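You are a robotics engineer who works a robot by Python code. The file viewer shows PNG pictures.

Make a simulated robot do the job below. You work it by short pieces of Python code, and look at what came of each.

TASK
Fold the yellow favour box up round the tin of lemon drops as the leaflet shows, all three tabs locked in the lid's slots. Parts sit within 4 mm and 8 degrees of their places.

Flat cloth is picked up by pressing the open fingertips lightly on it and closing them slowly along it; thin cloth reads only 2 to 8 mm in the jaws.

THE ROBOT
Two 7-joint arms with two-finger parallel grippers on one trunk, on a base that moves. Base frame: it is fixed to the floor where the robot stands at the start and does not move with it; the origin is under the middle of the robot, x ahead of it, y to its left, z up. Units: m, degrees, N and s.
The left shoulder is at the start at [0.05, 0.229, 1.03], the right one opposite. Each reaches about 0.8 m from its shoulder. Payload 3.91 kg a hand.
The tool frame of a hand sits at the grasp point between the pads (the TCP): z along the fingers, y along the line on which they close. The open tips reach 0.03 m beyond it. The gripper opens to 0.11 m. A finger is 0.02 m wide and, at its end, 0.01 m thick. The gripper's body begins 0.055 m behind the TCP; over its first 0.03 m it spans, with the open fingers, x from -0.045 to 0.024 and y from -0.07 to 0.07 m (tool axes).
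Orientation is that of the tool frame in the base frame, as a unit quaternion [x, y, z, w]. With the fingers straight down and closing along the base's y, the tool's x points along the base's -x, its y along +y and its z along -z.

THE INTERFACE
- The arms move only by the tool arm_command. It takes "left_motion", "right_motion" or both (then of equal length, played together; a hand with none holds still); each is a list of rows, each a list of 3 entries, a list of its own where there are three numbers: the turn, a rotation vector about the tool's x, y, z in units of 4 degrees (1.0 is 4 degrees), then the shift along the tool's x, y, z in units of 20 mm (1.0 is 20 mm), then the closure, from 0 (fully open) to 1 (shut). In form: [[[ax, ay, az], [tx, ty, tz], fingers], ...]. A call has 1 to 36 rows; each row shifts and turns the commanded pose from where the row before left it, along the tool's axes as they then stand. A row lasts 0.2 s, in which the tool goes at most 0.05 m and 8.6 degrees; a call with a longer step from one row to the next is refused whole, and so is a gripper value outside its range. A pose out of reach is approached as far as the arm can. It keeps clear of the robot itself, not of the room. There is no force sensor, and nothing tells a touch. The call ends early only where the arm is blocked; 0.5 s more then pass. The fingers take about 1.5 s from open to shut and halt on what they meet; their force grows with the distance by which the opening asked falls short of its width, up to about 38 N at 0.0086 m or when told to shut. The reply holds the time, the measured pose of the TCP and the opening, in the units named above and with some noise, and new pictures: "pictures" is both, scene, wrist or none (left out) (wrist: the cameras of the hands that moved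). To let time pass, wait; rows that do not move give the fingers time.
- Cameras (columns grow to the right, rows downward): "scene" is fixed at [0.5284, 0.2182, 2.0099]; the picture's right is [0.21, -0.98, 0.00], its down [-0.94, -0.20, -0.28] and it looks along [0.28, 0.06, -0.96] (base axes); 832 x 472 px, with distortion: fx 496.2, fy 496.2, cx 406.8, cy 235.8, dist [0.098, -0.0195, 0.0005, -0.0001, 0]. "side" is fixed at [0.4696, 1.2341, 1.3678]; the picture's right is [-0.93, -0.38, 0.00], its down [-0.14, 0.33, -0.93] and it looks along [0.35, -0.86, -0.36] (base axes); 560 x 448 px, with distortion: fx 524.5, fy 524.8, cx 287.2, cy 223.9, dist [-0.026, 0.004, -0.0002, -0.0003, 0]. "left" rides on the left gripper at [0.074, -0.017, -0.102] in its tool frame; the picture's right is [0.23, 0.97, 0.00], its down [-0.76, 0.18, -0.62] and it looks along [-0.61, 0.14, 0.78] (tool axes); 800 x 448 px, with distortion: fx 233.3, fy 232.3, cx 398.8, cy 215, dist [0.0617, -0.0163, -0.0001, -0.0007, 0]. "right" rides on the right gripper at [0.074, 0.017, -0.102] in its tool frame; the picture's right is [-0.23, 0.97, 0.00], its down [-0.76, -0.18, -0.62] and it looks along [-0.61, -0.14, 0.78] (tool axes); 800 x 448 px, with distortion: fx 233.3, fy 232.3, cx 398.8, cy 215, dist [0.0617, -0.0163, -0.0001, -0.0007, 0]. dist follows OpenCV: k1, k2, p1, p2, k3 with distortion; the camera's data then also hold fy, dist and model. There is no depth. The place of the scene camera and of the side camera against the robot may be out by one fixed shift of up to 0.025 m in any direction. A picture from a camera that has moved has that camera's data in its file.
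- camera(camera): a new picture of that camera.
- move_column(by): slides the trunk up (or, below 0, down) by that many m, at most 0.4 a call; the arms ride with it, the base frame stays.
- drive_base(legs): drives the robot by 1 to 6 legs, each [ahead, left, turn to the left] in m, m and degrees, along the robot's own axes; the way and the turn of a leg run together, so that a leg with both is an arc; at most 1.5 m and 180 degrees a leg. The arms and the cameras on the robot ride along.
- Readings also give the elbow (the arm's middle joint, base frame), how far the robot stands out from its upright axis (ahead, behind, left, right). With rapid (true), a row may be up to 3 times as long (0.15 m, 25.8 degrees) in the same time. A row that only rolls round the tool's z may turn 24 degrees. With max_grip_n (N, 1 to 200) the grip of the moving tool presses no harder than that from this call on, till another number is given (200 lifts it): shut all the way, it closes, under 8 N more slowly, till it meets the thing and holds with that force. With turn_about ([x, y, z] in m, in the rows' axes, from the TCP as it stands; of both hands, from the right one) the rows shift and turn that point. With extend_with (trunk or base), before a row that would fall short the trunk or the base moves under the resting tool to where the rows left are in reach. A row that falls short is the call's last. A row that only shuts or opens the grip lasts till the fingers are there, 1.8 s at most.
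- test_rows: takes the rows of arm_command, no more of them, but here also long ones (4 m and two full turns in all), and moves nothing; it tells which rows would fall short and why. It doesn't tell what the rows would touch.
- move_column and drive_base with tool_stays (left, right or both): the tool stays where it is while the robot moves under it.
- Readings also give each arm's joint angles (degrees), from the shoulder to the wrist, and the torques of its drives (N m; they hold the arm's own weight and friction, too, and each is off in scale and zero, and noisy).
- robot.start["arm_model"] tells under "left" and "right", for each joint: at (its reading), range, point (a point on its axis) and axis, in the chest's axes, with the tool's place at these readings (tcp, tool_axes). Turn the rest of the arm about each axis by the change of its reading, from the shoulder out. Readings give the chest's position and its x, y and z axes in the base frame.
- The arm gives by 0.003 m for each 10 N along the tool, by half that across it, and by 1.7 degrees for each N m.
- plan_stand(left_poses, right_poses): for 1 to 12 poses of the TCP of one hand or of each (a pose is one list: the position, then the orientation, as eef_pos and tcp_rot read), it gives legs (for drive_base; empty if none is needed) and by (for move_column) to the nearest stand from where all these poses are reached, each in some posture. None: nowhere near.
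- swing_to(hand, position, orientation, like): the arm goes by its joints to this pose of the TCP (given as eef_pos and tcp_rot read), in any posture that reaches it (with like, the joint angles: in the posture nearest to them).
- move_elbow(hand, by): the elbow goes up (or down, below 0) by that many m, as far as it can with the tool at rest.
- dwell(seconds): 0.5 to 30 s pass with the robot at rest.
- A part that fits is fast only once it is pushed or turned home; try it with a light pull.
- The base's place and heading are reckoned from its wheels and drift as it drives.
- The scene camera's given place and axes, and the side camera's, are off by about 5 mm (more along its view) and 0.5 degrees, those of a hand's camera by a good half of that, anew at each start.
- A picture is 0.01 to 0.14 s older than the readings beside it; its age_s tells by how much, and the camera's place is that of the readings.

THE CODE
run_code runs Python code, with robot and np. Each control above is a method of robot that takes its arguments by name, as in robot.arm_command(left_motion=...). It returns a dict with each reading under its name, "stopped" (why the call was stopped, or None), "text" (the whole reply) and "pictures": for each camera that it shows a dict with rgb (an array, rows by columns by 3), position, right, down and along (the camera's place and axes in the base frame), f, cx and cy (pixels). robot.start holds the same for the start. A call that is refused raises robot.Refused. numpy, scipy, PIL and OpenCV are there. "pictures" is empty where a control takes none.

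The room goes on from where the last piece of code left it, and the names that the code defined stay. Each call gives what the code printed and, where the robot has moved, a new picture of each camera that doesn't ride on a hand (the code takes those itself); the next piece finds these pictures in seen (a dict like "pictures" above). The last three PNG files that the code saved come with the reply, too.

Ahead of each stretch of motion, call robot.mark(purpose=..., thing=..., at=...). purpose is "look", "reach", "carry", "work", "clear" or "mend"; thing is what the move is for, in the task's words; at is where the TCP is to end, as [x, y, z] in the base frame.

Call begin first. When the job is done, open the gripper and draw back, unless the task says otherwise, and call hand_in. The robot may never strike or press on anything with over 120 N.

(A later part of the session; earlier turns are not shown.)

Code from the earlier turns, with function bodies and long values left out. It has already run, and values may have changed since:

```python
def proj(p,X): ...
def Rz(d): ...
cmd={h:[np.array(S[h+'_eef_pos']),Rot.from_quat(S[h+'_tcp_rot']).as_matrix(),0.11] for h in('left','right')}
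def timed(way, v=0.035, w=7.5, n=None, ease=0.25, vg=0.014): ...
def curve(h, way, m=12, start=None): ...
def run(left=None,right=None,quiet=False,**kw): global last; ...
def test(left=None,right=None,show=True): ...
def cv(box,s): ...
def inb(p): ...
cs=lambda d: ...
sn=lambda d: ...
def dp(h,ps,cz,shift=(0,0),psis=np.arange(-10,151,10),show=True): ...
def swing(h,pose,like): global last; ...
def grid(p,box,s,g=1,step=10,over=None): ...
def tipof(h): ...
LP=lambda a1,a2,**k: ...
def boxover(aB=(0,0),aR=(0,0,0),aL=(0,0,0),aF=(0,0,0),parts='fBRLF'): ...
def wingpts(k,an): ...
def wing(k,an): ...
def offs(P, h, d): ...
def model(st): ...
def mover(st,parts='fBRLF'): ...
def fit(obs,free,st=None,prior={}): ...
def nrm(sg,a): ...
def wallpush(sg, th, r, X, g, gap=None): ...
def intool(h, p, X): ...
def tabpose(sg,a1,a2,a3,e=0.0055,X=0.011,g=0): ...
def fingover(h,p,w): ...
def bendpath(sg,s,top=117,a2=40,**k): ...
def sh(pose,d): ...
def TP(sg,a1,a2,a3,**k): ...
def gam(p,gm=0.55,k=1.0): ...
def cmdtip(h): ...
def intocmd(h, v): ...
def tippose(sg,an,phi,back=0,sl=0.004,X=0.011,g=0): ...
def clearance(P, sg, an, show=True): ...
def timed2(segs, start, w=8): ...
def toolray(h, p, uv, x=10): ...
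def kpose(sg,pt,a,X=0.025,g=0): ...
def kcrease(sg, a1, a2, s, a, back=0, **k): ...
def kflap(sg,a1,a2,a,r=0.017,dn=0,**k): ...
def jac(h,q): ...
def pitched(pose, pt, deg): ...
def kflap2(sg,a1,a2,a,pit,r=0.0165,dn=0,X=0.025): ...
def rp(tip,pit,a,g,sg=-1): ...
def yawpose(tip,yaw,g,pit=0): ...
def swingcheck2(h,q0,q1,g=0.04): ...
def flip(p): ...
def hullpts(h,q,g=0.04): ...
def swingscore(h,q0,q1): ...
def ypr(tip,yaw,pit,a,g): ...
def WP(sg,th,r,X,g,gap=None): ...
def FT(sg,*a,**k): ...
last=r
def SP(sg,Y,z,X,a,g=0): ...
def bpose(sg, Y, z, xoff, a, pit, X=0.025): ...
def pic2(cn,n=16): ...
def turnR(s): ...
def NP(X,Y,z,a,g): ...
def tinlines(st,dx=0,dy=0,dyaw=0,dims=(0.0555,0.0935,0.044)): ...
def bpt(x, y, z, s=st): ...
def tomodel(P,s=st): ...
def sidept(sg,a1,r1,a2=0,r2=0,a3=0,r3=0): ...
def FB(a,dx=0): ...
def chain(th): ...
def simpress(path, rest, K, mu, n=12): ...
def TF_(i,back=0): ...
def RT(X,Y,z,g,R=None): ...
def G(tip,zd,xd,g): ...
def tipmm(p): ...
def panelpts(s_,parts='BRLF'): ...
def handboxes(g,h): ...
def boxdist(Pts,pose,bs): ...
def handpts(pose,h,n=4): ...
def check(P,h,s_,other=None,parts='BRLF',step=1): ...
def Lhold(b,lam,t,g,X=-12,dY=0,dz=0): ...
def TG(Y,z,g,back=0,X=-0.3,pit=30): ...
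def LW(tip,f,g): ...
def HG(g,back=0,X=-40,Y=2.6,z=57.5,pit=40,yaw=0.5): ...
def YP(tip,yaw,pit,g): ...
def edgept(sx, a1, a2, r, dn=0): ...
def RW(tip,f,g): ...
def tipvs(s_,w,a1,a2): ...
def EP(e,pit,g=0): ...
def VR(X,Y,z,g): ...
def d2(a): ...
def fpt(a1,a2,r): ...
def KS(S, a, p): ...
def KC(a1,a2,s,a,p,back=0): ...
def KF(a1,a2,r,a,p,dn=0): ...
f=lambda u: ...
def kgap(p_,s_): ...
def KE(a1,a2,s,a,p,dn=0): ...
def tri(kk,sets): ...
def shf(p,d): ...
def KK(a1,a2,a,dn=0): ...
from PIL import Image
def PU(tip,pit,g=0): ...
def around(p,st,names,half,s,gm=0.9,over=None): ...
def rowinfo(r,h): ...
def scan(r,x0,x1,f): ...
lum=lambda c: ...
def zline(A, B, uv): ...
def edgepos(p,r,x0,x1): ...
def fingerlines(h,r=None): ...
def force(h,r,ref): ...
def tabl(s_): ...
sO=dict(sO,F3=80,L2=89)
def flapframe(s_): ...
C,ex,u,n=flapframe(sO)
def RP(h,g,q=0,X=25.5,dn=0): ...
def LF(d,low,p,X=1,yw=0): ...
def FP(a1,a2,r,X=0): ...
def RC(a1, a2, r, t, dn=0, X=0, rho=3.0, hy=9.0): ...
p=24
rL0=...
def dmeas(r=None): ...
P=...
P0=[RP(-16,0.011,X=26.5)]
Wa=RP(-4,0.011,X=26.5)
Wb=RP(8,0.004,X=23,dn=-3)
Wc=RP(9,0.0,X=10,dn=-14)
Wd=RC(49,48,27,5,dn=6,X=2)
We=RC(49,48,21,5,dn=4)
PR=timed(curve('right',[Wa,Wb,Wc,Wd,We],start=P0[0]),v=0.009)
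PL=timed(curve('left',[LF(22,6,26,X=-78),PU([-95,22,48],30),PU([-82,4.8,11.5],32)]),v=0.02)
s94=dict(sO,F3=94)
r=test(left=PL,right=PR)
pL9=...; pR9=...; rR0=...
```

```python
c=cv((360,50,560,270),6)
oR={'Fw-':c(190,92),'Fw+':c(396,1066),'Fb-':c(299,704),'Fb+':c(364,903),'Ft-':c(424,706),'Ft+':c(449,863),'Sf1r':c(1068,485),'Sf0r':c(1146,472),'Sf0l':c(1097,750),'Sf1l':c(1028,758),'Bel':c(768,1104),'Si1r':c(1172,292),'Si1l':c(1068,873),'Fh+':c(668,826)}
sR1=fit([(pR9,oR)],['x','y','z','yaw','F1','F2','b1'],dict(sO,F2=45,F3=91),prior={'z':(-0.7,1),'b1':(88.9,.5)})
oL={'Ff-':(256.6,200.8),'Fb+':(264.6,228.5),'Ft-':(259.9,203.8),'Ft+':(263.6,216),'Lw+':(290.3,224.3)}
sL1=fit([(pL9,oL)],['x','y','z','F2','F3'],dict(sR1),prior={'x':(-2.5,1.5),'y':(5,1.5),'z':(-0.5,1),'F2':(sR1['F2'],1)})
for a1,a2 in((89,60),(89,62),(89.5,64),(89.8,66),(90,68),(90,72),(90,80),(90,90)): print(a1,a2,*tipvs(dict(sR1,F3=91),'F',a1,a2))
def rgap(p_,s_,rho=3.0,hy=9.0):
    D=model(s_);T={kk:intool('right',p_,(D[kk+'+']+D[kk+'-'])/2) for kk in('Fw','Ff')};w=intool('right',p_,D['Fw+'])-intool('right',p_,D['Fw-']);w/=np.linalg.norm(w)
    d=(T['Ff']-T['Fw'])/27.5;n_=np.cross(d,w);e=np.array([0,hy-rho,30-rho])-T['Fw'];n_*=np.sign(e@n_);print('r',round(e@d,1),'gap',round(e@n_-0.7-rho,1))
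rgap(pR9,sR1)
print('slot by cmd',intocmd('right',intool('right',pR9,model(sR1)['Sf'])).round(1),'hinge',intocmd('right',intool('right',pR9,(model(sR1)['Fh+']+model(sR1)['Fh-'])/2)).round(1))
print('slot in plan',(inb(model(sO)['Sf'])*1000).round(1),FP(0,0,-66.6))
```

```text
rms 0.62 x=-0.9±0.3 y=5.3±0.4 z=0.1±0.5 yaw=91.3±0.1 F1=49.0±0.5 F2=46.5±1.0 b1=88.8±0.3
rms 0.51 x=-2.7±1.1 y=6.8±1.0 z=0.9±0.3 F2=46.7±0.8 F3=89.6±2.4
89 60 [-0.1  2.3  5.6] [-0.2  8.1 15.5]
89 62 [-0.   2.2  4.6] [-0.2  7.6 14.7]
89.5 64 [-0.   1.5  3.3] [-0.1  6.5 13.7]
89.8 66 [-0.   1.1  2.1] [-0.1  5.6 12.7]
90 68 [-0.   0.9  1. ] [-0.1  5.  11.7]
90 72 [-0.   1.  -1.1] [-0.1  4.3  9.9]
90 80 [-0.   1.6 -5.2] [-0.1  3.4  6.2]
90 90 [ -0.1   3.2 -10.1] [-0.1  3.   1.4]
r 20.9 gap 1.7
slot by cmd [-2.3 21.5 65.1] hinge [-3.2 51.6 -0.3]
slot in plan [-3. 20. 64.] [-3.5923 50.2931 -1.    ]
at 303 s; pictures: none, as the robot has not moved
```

```python
BC=np.array([-2.3,5.6,0.8]);BY=1.1
w1=[RC(49,46.5,25,5,dn=0.3)]
w2=[RC(60,51,24.3,7),RC(72,55.5,23.6,9),RC(82,58.5,23,11)]
w3=[RC(90,60.5,22.6,12)]
P=timed2([(w1,0.004),(w2,0.009),(w3,0.004)],tuple(cmd['right']))
print([tipmm(q).round(1).tolist() for q in P])
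check(P,'right',sO,other=[tuple(cmd['left'])],parts='BRL')
r=test(right=P)
if 'every row is in reach' in r['text']:
    robot.mark(purpose='mend',thing='front wall and flap of the favour box',at=[float(v) for v in P[-1][0]])
    run(right=P)
    pLa=pic2('left',24);pRa=pic2('right',24)
    sP=dict(sR1,F1=90,F2=60.5,F3=90)
    box=(225,110,305,235)
    Image.fromarray(np.hstack([np.array(grid(gam(pLa,0.7),box,9,step=5,over=o)) for o in(None,mover(dict(sL1,F1=90,F2=60.5),'BF'))])).save('/tmp/a.png')
    grid(gam(pRa,0.7),(370,100,480,240),9,step=10).save('/tmp/b.png')
    grid(gam(pRa,0.8),(320,30,560,270),5,step=20,over=mover(sP,'BF')).save('/tmp/c.png')
```

```text
[[-4.5, 104.8, 71.4], [-4.3, 103.7, 74.0], [-4.0, 99.5, 77.8], [-3.9, 91.4, 80.8], [-3.8, 83.0, 82.7], [-3.6, 74.6, 84.3], [-3.5, 66.1, 85.1], [-3.3, 57.6, 84.9], [-3.2, 50.2, 84.3], [-3.1, 46.4, 83.8], [-3.0, 42.6, 82.9], [-3.0, 40.1, 82.2], [-2.9, 39.2, 82.0]]
right 48/82/t73/o75 48/85/t75/o76 44/88/t79/o78 38/90/t82/o79 31/91/t84/o80 26/91/t85/o80 22/90/t86/o80 19/89/t85/o79 18/87/t85/o79 18/87/t84/o79 17/86/t83/o79 16/85/t83/o79 16/85/t82/o79
every row is in reach
t 306.0 rows 13 chest [0.0527, 0.3329, 1.0283]
right p [0.6018 0.27   0.9622] dev mm [-1.4  0.7  0.8] deg [-0.3  0.2  0.1] grip 0.0 
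   q [99.9, 9.1, -83.3, 59.2, 101.8, -93.1, -128.9] tq [15.63, 1.3, 4.79, 1.11, 0.08, 0.08, 0.04] elb [0.378, 0.0384, 1.0839]
at 306 s; pictures: scene, side, a.png, b.png, c.png
```

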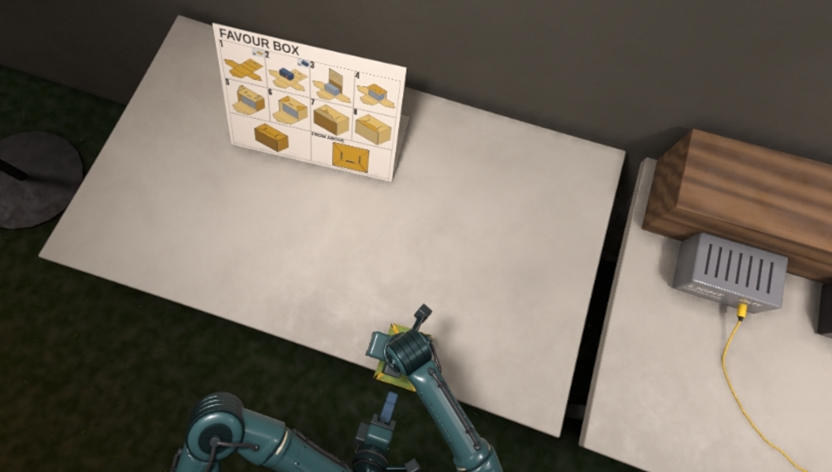

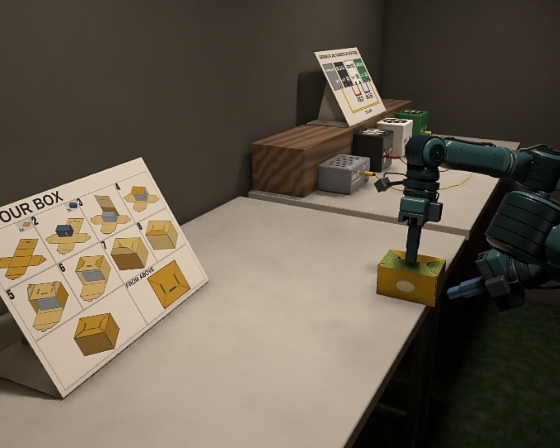

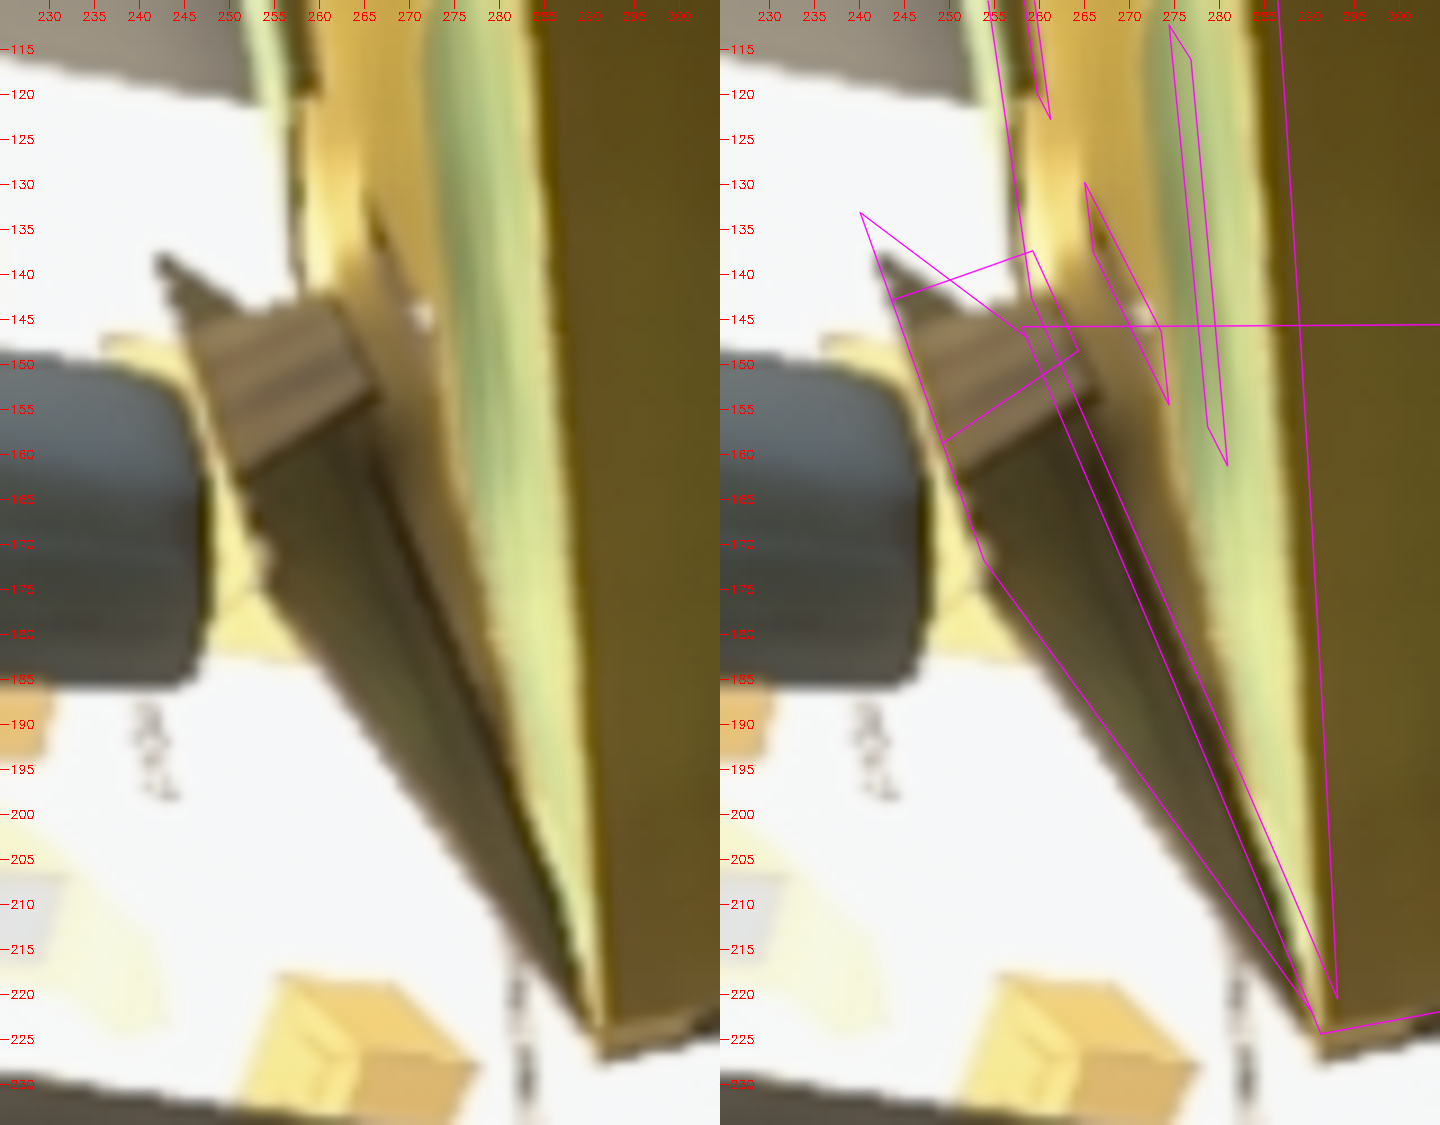

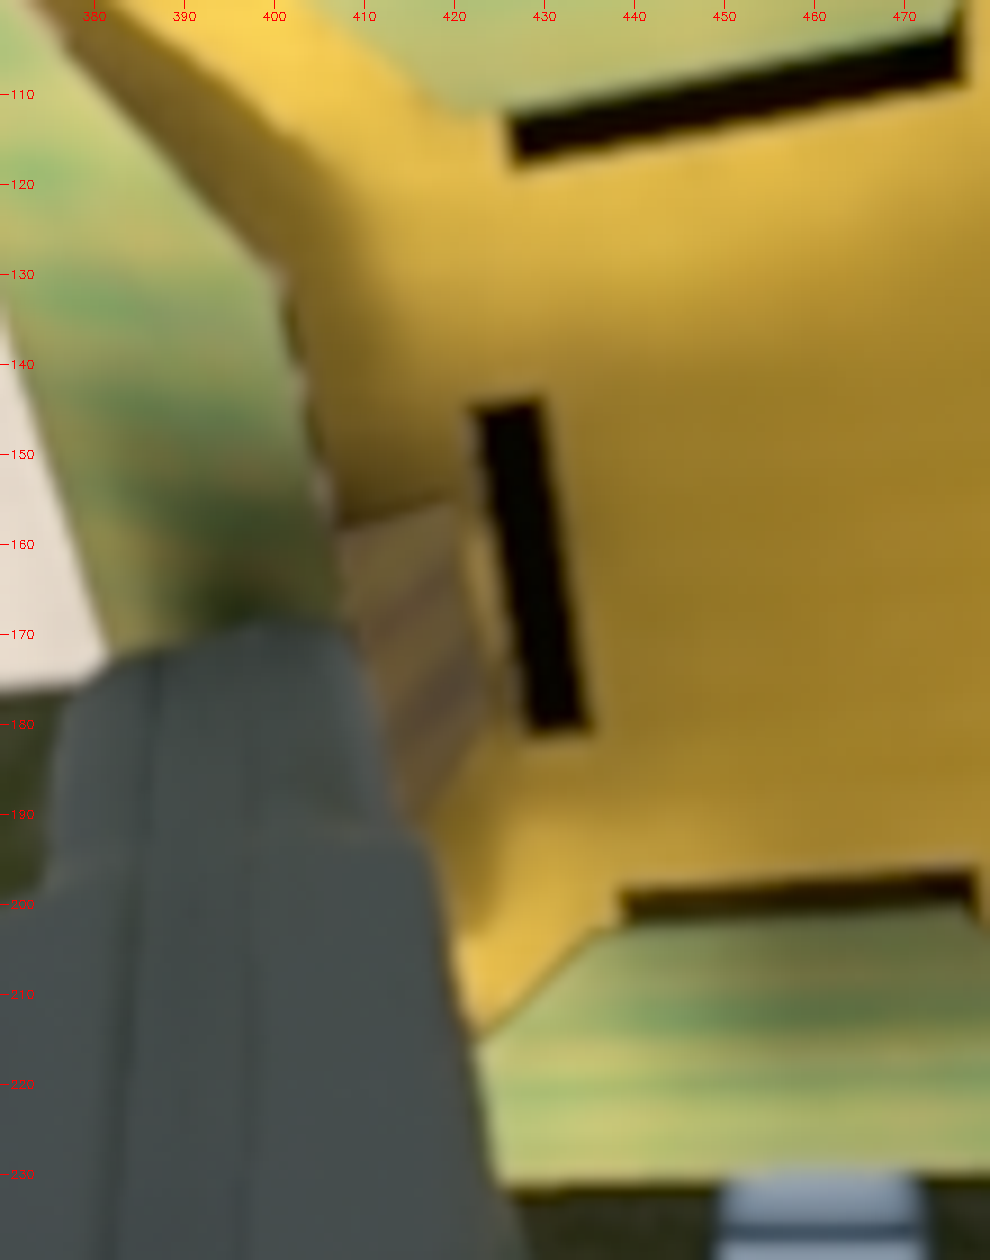

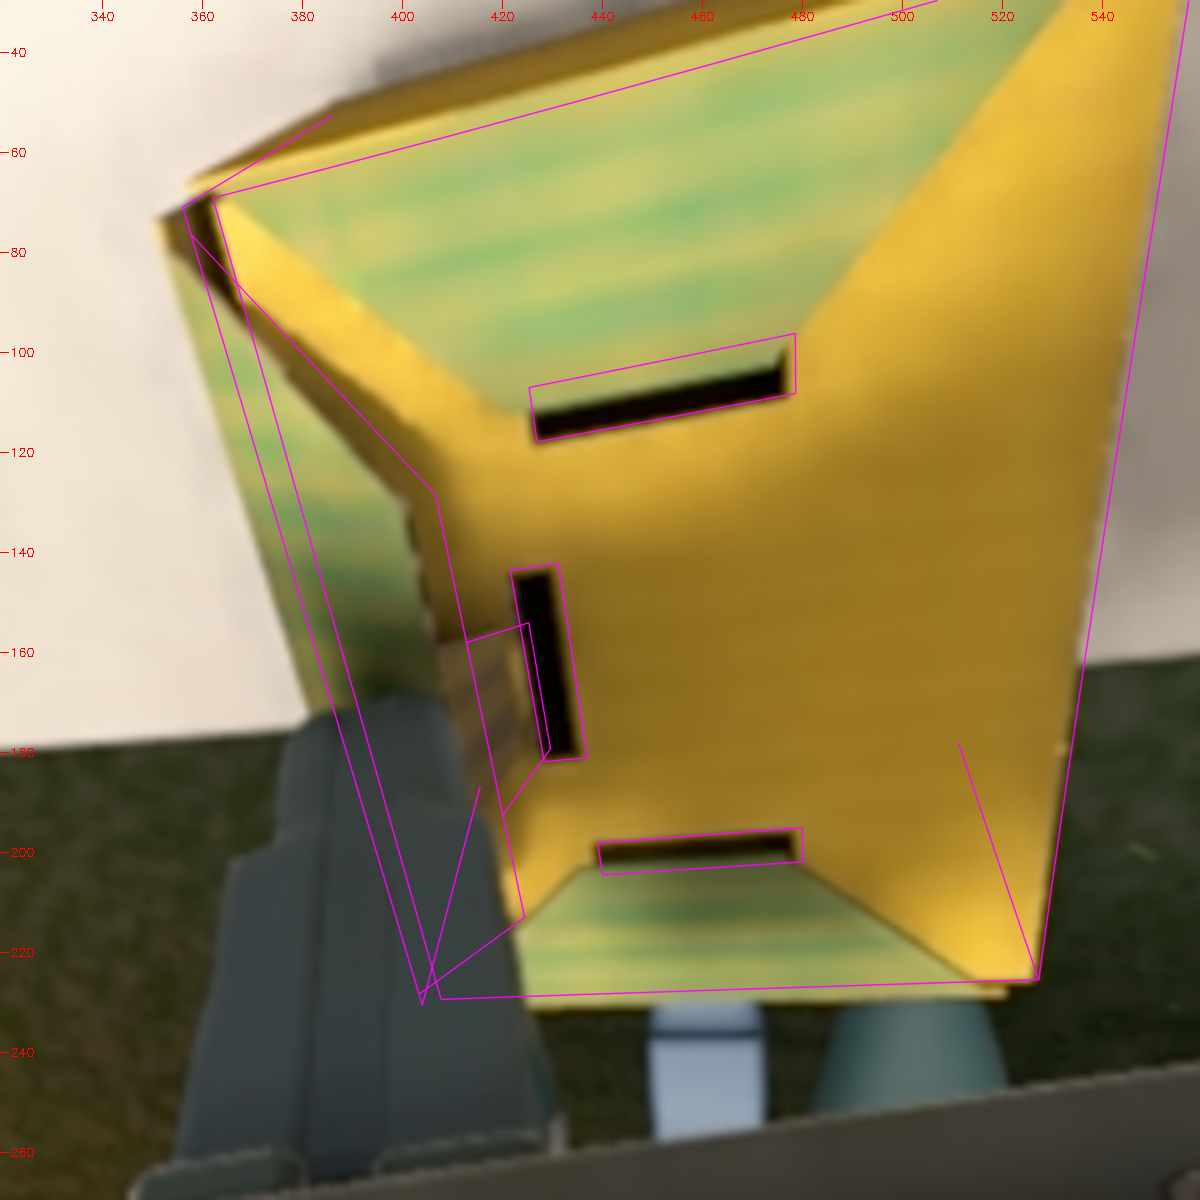

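```python
c=cv((370,100,480,240),9);c2=cv((320,30,560,270),5);c3=cv((225,110,305,235),9)
oR={'Sf1r':c(465,405),'Sf0r':c(545,396),'Sf0l':c(594,735),'Sf1l':c(526,742),'Si1r':c(512,169),'Si0r':c(968,86),'Si1l':c(616,888),'Ff-':c(283,270),'Fb-':c(337,527),'Ft-':c(453,499),'Ft+':c(490,725),'Fw-':c2(155,216),'Ber':c2(214,200),'Rw+':c2(186,183),'Btl':c2(1040,980)}
sR2=fit([(pRa,oR)],['x','y','z','yaw','b1','F1','F2'],dict(sR1,F1=88,F2=62,F3=90),prior={'z':(0,1),'b1':(88.9,.4)})
oL={'Ff-':c3(155,256),'Fb+':c3(236,480),'Ft-':c3(330,295),'Ft+':c3(380,400),'Ff+':c3(262,590),'Fw+':c3(600,1060),'Lw+':c3(596,1036),'Sf0r':c3(368,190),'Si1r':c3(322,98),'Rw+':c3(300,290)}
sL2_=fit([(pLa,oL)],['x','y','z','F1','F2','F3'],dict(sR2),prior={'x':(-2.5,1.5),'y':(6,1.5),'z':(0.5,1)})
sB=dict(sR2,F2=(sR2['F2']+sL2_['F2'])/2)
for s_ in(sR2,sL2_): print(*tipvs(s_,'F',s_['F1'],s_['F2']))
rgap(pRa,sR2)
D=model(sR2)
print('slot by cmd',intocmd('right',intool('right',pRa,D['Sf'])).round(1),'hinge',intocmd('right',intool('right',pRa,(D['Fh+']+D['Fh-'])/2)).round(1),cmdtip('right'))
for r_ in(21,22.6,24): print(r_,tipmm(RC(sR2['F1'],sR2['F2'],r_,12)).round(1))
for a1,a2 in((90.8,62),(91,64),(91,66),(91,68),(91,72),(91,80),(91,89)): print(a1,a2,*tipvs(sR2,'F',a1,a2))
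```

```text
rms 0.47 x=-1.2±0.2 y=5.8±0.3 z=0.1±0.4 yaw=91.2±0.2 b1=88.7±0.3 F1=87.4±0.3 F2=63.7±1.2
rms 0.82 x=-3.1±0.8 y=6.4±0.5 z=1.0±0.2 F1=87.2±0.3 F2=63.9±0.8 F3=95.6±2.3
[-0.1  4.   4.5] [-0.2  9.5 14.6]
[-0.1  5.1  4. ] [-0.2  9.7 14.6]
r 24.9 gap -0.2
slot by cmd [-0.5 19.8 65.3] hinge [-1.1 50.6  0.2] [-2.9456 39.2225 82.0184]
21 [-3.  43.5 81. ]
22.6 [-3.  42.1 81.8]
24 [-3.  40.9 82.5]
90.8 62 [ 0.  -0.1  3.7] [-0.1  5.2 13.9]
91 64 [ 0.  -0.4  2.5] [-0.1  4.5 12.9]
91 66 [ 0.  -0.4  1.5] [-0.1  4.1 12.1]
91 68 [ 0.  -0.4  0.4] [-0.1  3.7 11.2]
91 72 [ 0.  -0.3 -1.6] [-0.1  3.1  9.4]
91 80 [-0.   0.4 -5.7] [-0.   2.2  5.6]
91 89 [ -0.    1.9 -10.2] [-0.   1.9  1.3]
at 306 s; pictures: none, as the robot has not moved
```

```python
dR=cmdtip('right')-tipmm(RC(87.3,63.8,24.9,12));print(dR)
def RD(a1,a2,r,t=12,dn=0,ex_=(0,0,0)): return shf(RC(a1,a2,r,t,dn),dR+np.array(ex_))
P=timed2([([RD(89.5,64,24.9),RD(91,65.5,25,ex_=(0,0,-0.3))],0.0018)],tuple(cmd['right']))
print([tipmm(q).round(1).tolist() for q in P])
robot.mark(purpose='mend',thing='front tab into its slot',at=[float(v) for v in P[-1][0]])
run(right=P)
print('F',force('right',last,rR0))
pLb=pic2('left',24);pRb=pic2('right',24)
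box=(225,110,305,235)
Image.fromarray(np.hstack([np.array(grid(gam(p_,0.7),box,9,step=5)) for p_ in(pLa,pLb)])).save('/tmp/a.png')
grid(gam(pRb,0.55,1.1),(370,100,480,240),9,step=10).save('/tmp/b.png')
grid(gam(pRb,0.8),(320,30,560,270),5,step=20).save('/tmp/c.png')
```

```text
[ 0.0187 -0.9743 -0.8499]
[[-2.9, 38.7, 81.9], [-2.9, 37.1, 81.6], [-2.9, 35.4, 81.0], [-2.8, 34.0, 80.2], [-2.8, 33.5, 79.9]]
t 307.4 rows 5 chest [0.0527, 0.3328, 1.0283]
right p [0.6007 0.264  0.9616] dev mm [-2.   0.4  2.3] deg [ 0.1  0.2 -0.1] grip 0.0 
   q [99.6, 10.5, -82.9, 60.5, 101.9, -93.0, -129.1] tq [15.66, 0.92, 4.91, 1.09, 0.15, 0.04, -0.01] elb [0.3777, 0.0288, 1.0819]
F [ 0.4  0.2 -1.3]
at 307 s; pictures: scene, side, a.png, b.png, c.png
```

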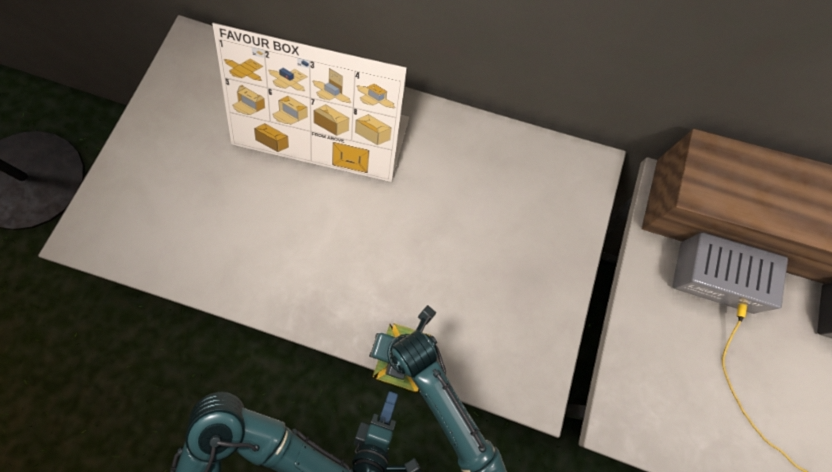

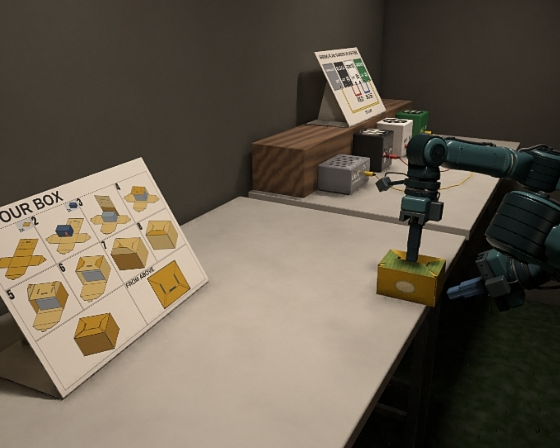

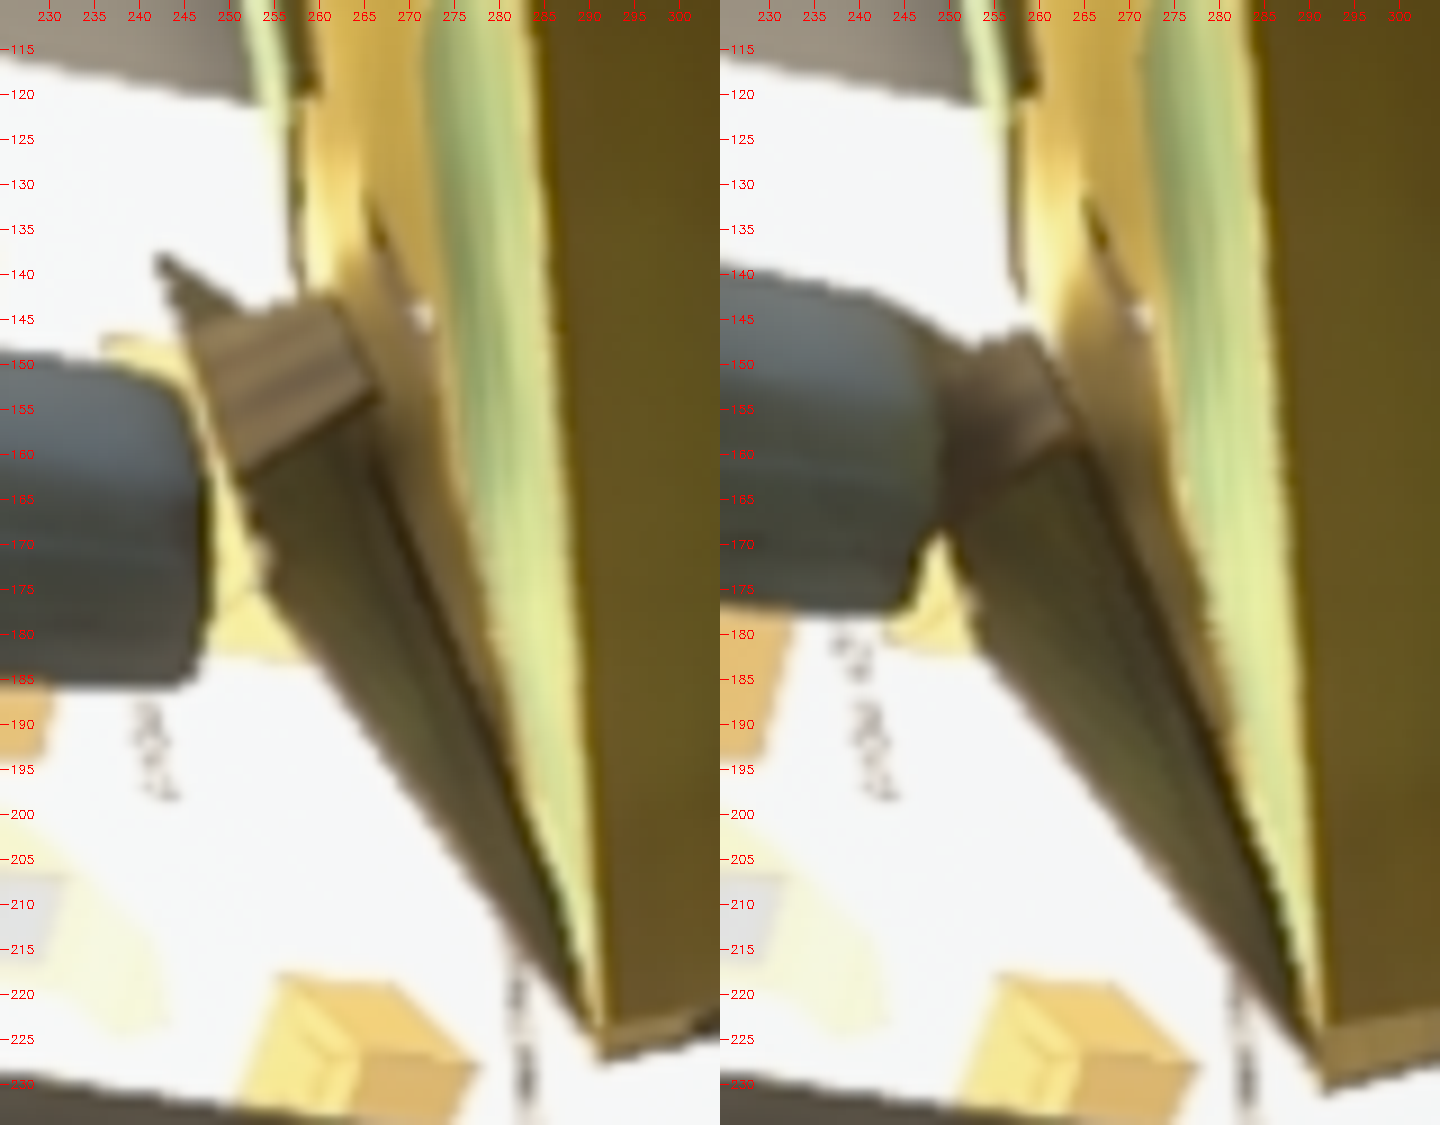

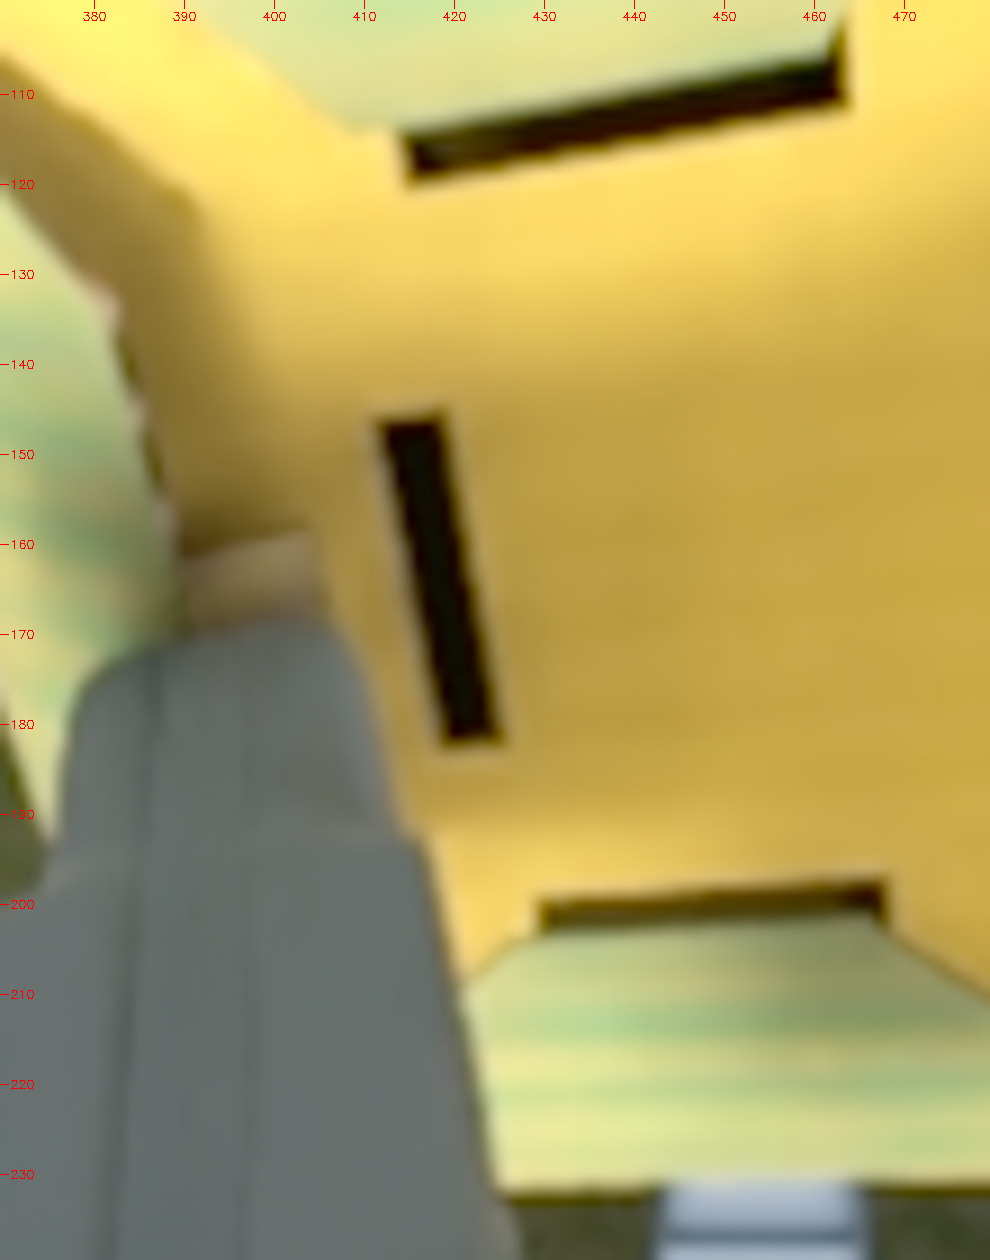

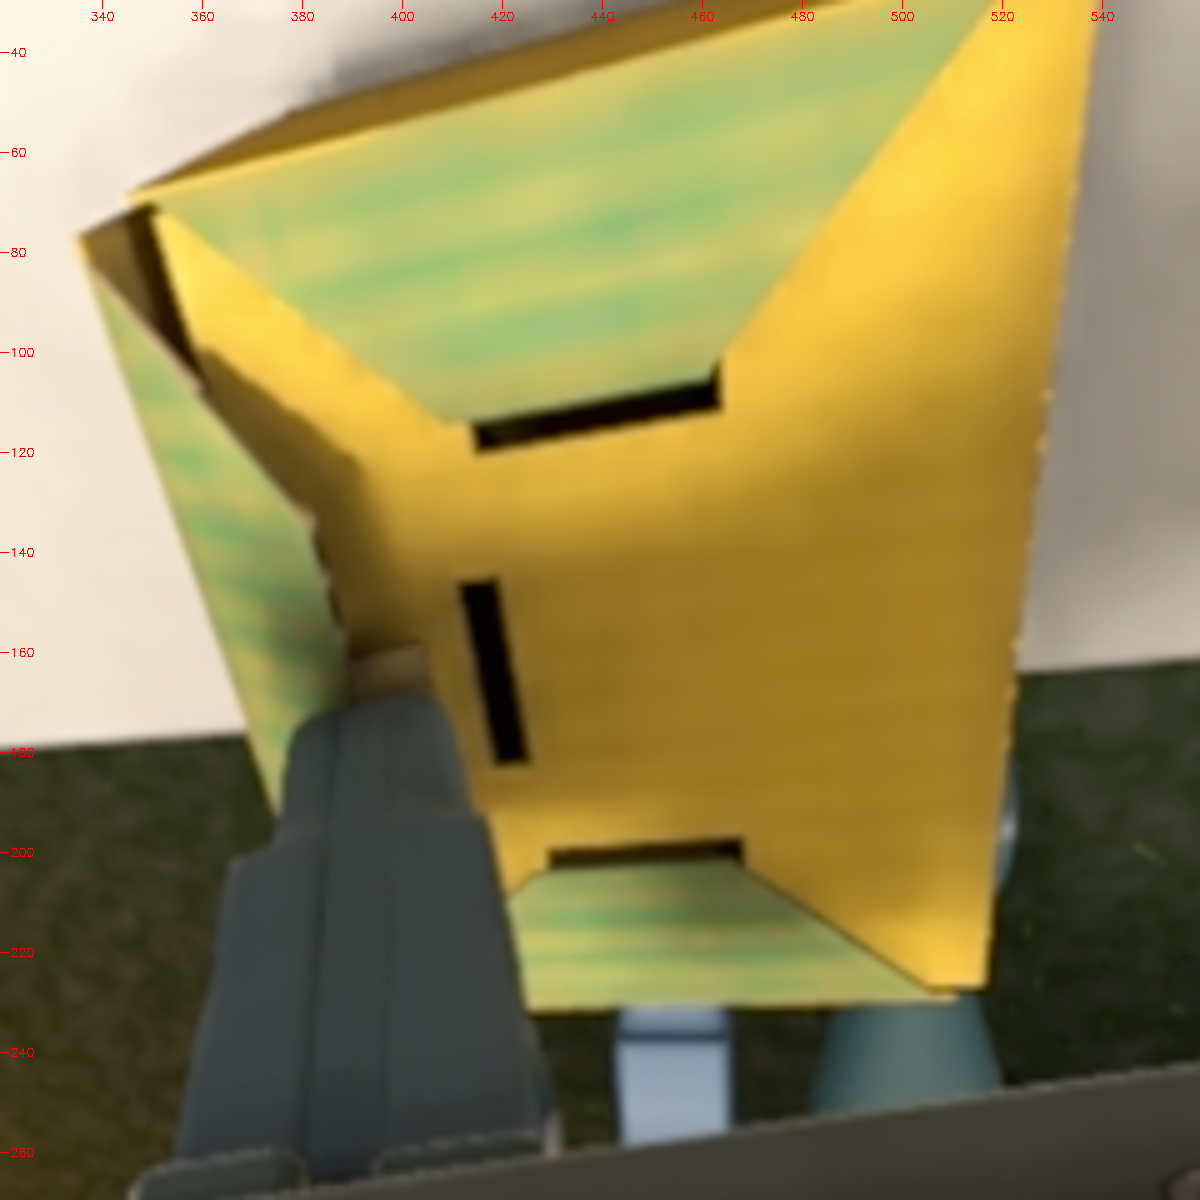

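```python
c=cv((370,100,480,240),9);c2=cv((320,30,560,270),5);c3=cv((225,110,305,235),9)
oR={'Sf1r':c(372,418),'Sf0r':c(448,408),'Sf0l':c(507,742),'Sf1l':c(440,750),'Si1r':c(406,186),'Si0r':c(852,106),'Si1l':c(537,901),'Ff-':c(112,300),'Fb-':c(178,560),'Ft-':c(312,528),'Fw-':c2(78,236),'Ber':c2(155,208),'Rw+':c2(128,192),'Btl':c2(988,988)}
sR3_=fit([(pRb,oR)],['x','y','z','yaw','b1','F1','F2'],dict(sR2,F1=85,F2=62,F3=91),prior={'z':(0,1),'b1':(88.8,.4)})
oL={'Ft-':c3(1030-720,332),'Ft+':c3(1082-720,440),'Ff+':c3(975-720,645),'Fw+':c3(1325-720,1092),'Lw+':c3(596,1036),'Sf0r':c3(366,195),'Si1r':c3(322,98),'Rw+':c3(303,298)}
sL3_=fit([(pLb,oL)],['x','y','z','F1','F2'],dict(sR3_,F3=92),prior={'x':(-2.5,1.5),'y':(6,1.5),'z':(0.5,1)})
for s_ in(sR3_,sL3_): print(*tipvs(s_,'F',s_['F1'],s_['F2']))
D=model(sR3_);Ct=intool('right',pRb,(D['Ff+']+D['Ff-'])/2);print('edge in tool',Ct.round(1),'by cmd',intocmd('right',Ct).round(1),'slot by cmd',intocmd('right',intool('right',pRb,D['Sf'])).round(1))
def RE(a1,a2,t,e=(0,0,0)):
    # the pads' ends on the flap's free edge
    E=FP(a1,a2,27.5)+dE+np.array(e);zd=Rz(BY)@d2(270+t);yo=Rz(BY)@d2(t)
    return G(E+cE[0]*yo+cE[1]*zd,zd,Rz(BY)@[1,0,0],0)
cE=np.array([Ct[1],28-Ct[2]]);dE=np.zeros(3)
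F1n,F2n=(sR3_['F1']+sL3_['F1'])/2,(sR3_['F2']+sL3_['F2'])/2
dE=cmdtip('right')-tipmm(RE(F1n,F2n,12));print(cE,dE,F1n,F2n)
for t_ in(-8,-12,-16):
    way=[RE(F1n,F2n,0),RE(88,63,t_),RE(91,65,t_),RE(91,89,t_)]
    print(t_,test(right=way,show=False)['text'][:100]);dp('right',way,1.03)
    check(way,'right',sO,other=[tuple(cmd['left'])],parts='BRL')
```

```text
rms 0.52 x=-2.2±0.2 y=5.3±0.3 z=0.6±0.4 yaw=91.3±0.2 b1=88.8±0.3 F1=85.1±0.4 F2=61.9±1.3
rms 0.85 x=-3.4±0.8 y=6.4±0.5 z=1.2±0.2 F1=84.6±0.3 F2=63.4±0.7
[-0.2  7.   6.4] [-0.3 13.1 16.1]
[-0.2  7.7  5.7] [-0.3 13.5 15.7]
edge in tool [ 2.3 -0.3 28. ] by cmd [-0.5 33.8 80. ] slot by cmd [-0.2 20.6 63.9]
[-0.2586  0.0297] [ 0.0011 -0.0567 -1.9551] 84.8450515269429 62.648345830445905
-8 every row is in reach
    m 19 (0, 0) psi [120, 120, 120] [114, 1, -113, 53, 122, -88, -134] [113, -3, -112, 49, 116, -94, -134] [112, -2, -113, 51, 116, -93, -133]
    m 19 (0, 1) psi [120, 120, 120] [114, 1, -113, 53, -58, 88, 46] [113, -3, -112, 49, -64, 94, 46] [112, -2, -113, 51, -64, 93, 47]
right 16/97/t82/o83 14/95/t80/o81 11/92/t78/o79 1/81/t66/o74
-12 every row is in reach
    m 16 (0, 0) psi [120, 120, 120] [114, 1, -113, 53, 122, -88, -134] [112, -6, -112, 46, 113, -98, -134] [111, -5, -112, 48, 113, -96, -134]
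    m 16 (0, 1) psi [120, 120, 120] [114, 1, -113, 53, -58, 88, 46] [112, -6, -112, 46, -67, 98, 46] [111, -5, -112, 48, -67, 96, 46]
right 16/97/t82/o83 13/93/t79/o80 11/90/t77/o78 0/79/t66/o73
-16 every row is in reach
    m 13 (0, 0) psi [120, 120, 120] [114, 1, -113, 53, 122, -88, -134] [111, -9, -111, 43, 110, -101, -135] [110, -8, -112, 44, 110, -100, -134]
    m 13 (0, 1) psi [120, 120, 120] [114, 1, -113, 53, -58, 88, 46] [111, -9, -111, 43, -70, 101, 45] [110, -8, -112, 44, -70, 100, 46]
right 16/97/t82/o83 12/92/t78/o79 10/88/t76/o78 0/77/t65/o73
at 307 s; pictures: scene, side
```

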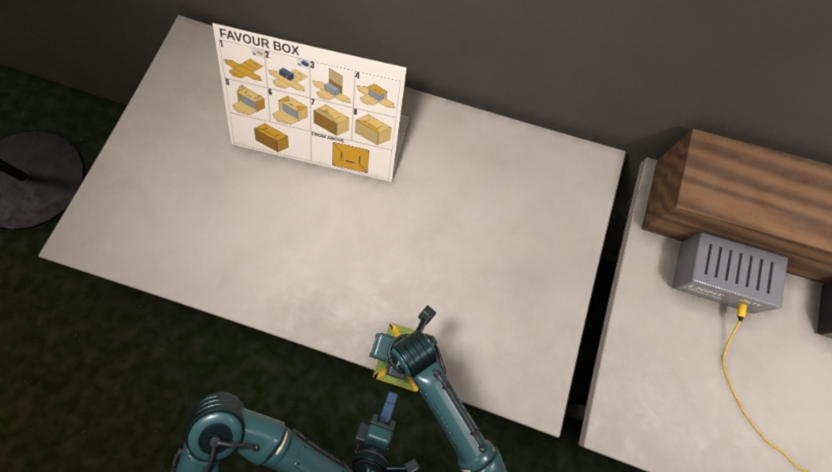

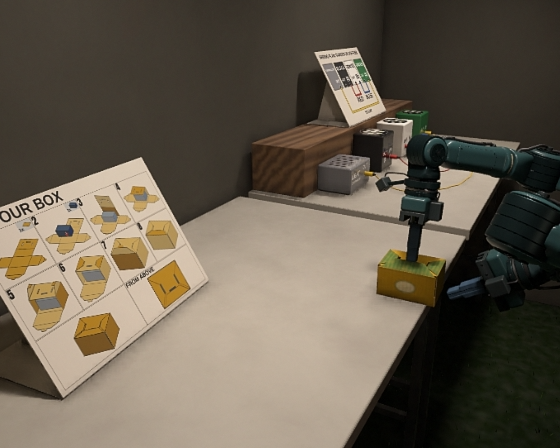

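```python
P=timed2([([RE(85.3,64,11),RE(88,64.6,9.5),RE(90.9,65,8)],0.002)],tuple(cmd['right']))
print([tipmm(q).round(1).tolist() for q in P])
robot.mark(purpose='mend',thing='front tab into its slot',at=[float(v) for v in P[-1][0]])
run(right=P)
pLc=pic2('left',24);pRc=pic2('right',24)
box=(225,110,305,235)
Image.fromarray(np.hstack([np.array(grid(gam(p_,0.7),box,9,step=5)) for p_ in(pLb,pLc)])).save('/tmp/a.png')
grid(gam(pRc,0.55,1.1),(360,100,470,240),9,step=10).save('/tmp/b.png')
grid(gam(pRc,0.8),(300,30,540,270),5,step=20).save('/tmp/c.png')
```

```text
[[-2.8, 32.9, 79.4], [-2.8, 31.2, 78.7], [-2.7, 28.9, 78.1], [-2.7, 26.7, 77.3], [-2.7, 25.1, 76.8], [-2.7, 24.5, 76.6]]
t 308.8 rows 6 chest [0.0528, 0.3328, 1.0283]
right p [0.6007 0.2579 0.9576] dev mm [-1.4  1.3  1.3] deg [ 0.1 -0.2 -0. ] grip 0.0 
   q [100.2, 9.7, -84.4, 60.0, 100.3, -94.9, -129.1] tq [15.71, 0.68, 4.6, 1.3, 0.19, -0.19, 0.05] elb [0.3788, 0.0317, 1.0832]
at 309 s; pictures: scene, side, a.png, b.png, c.png
```

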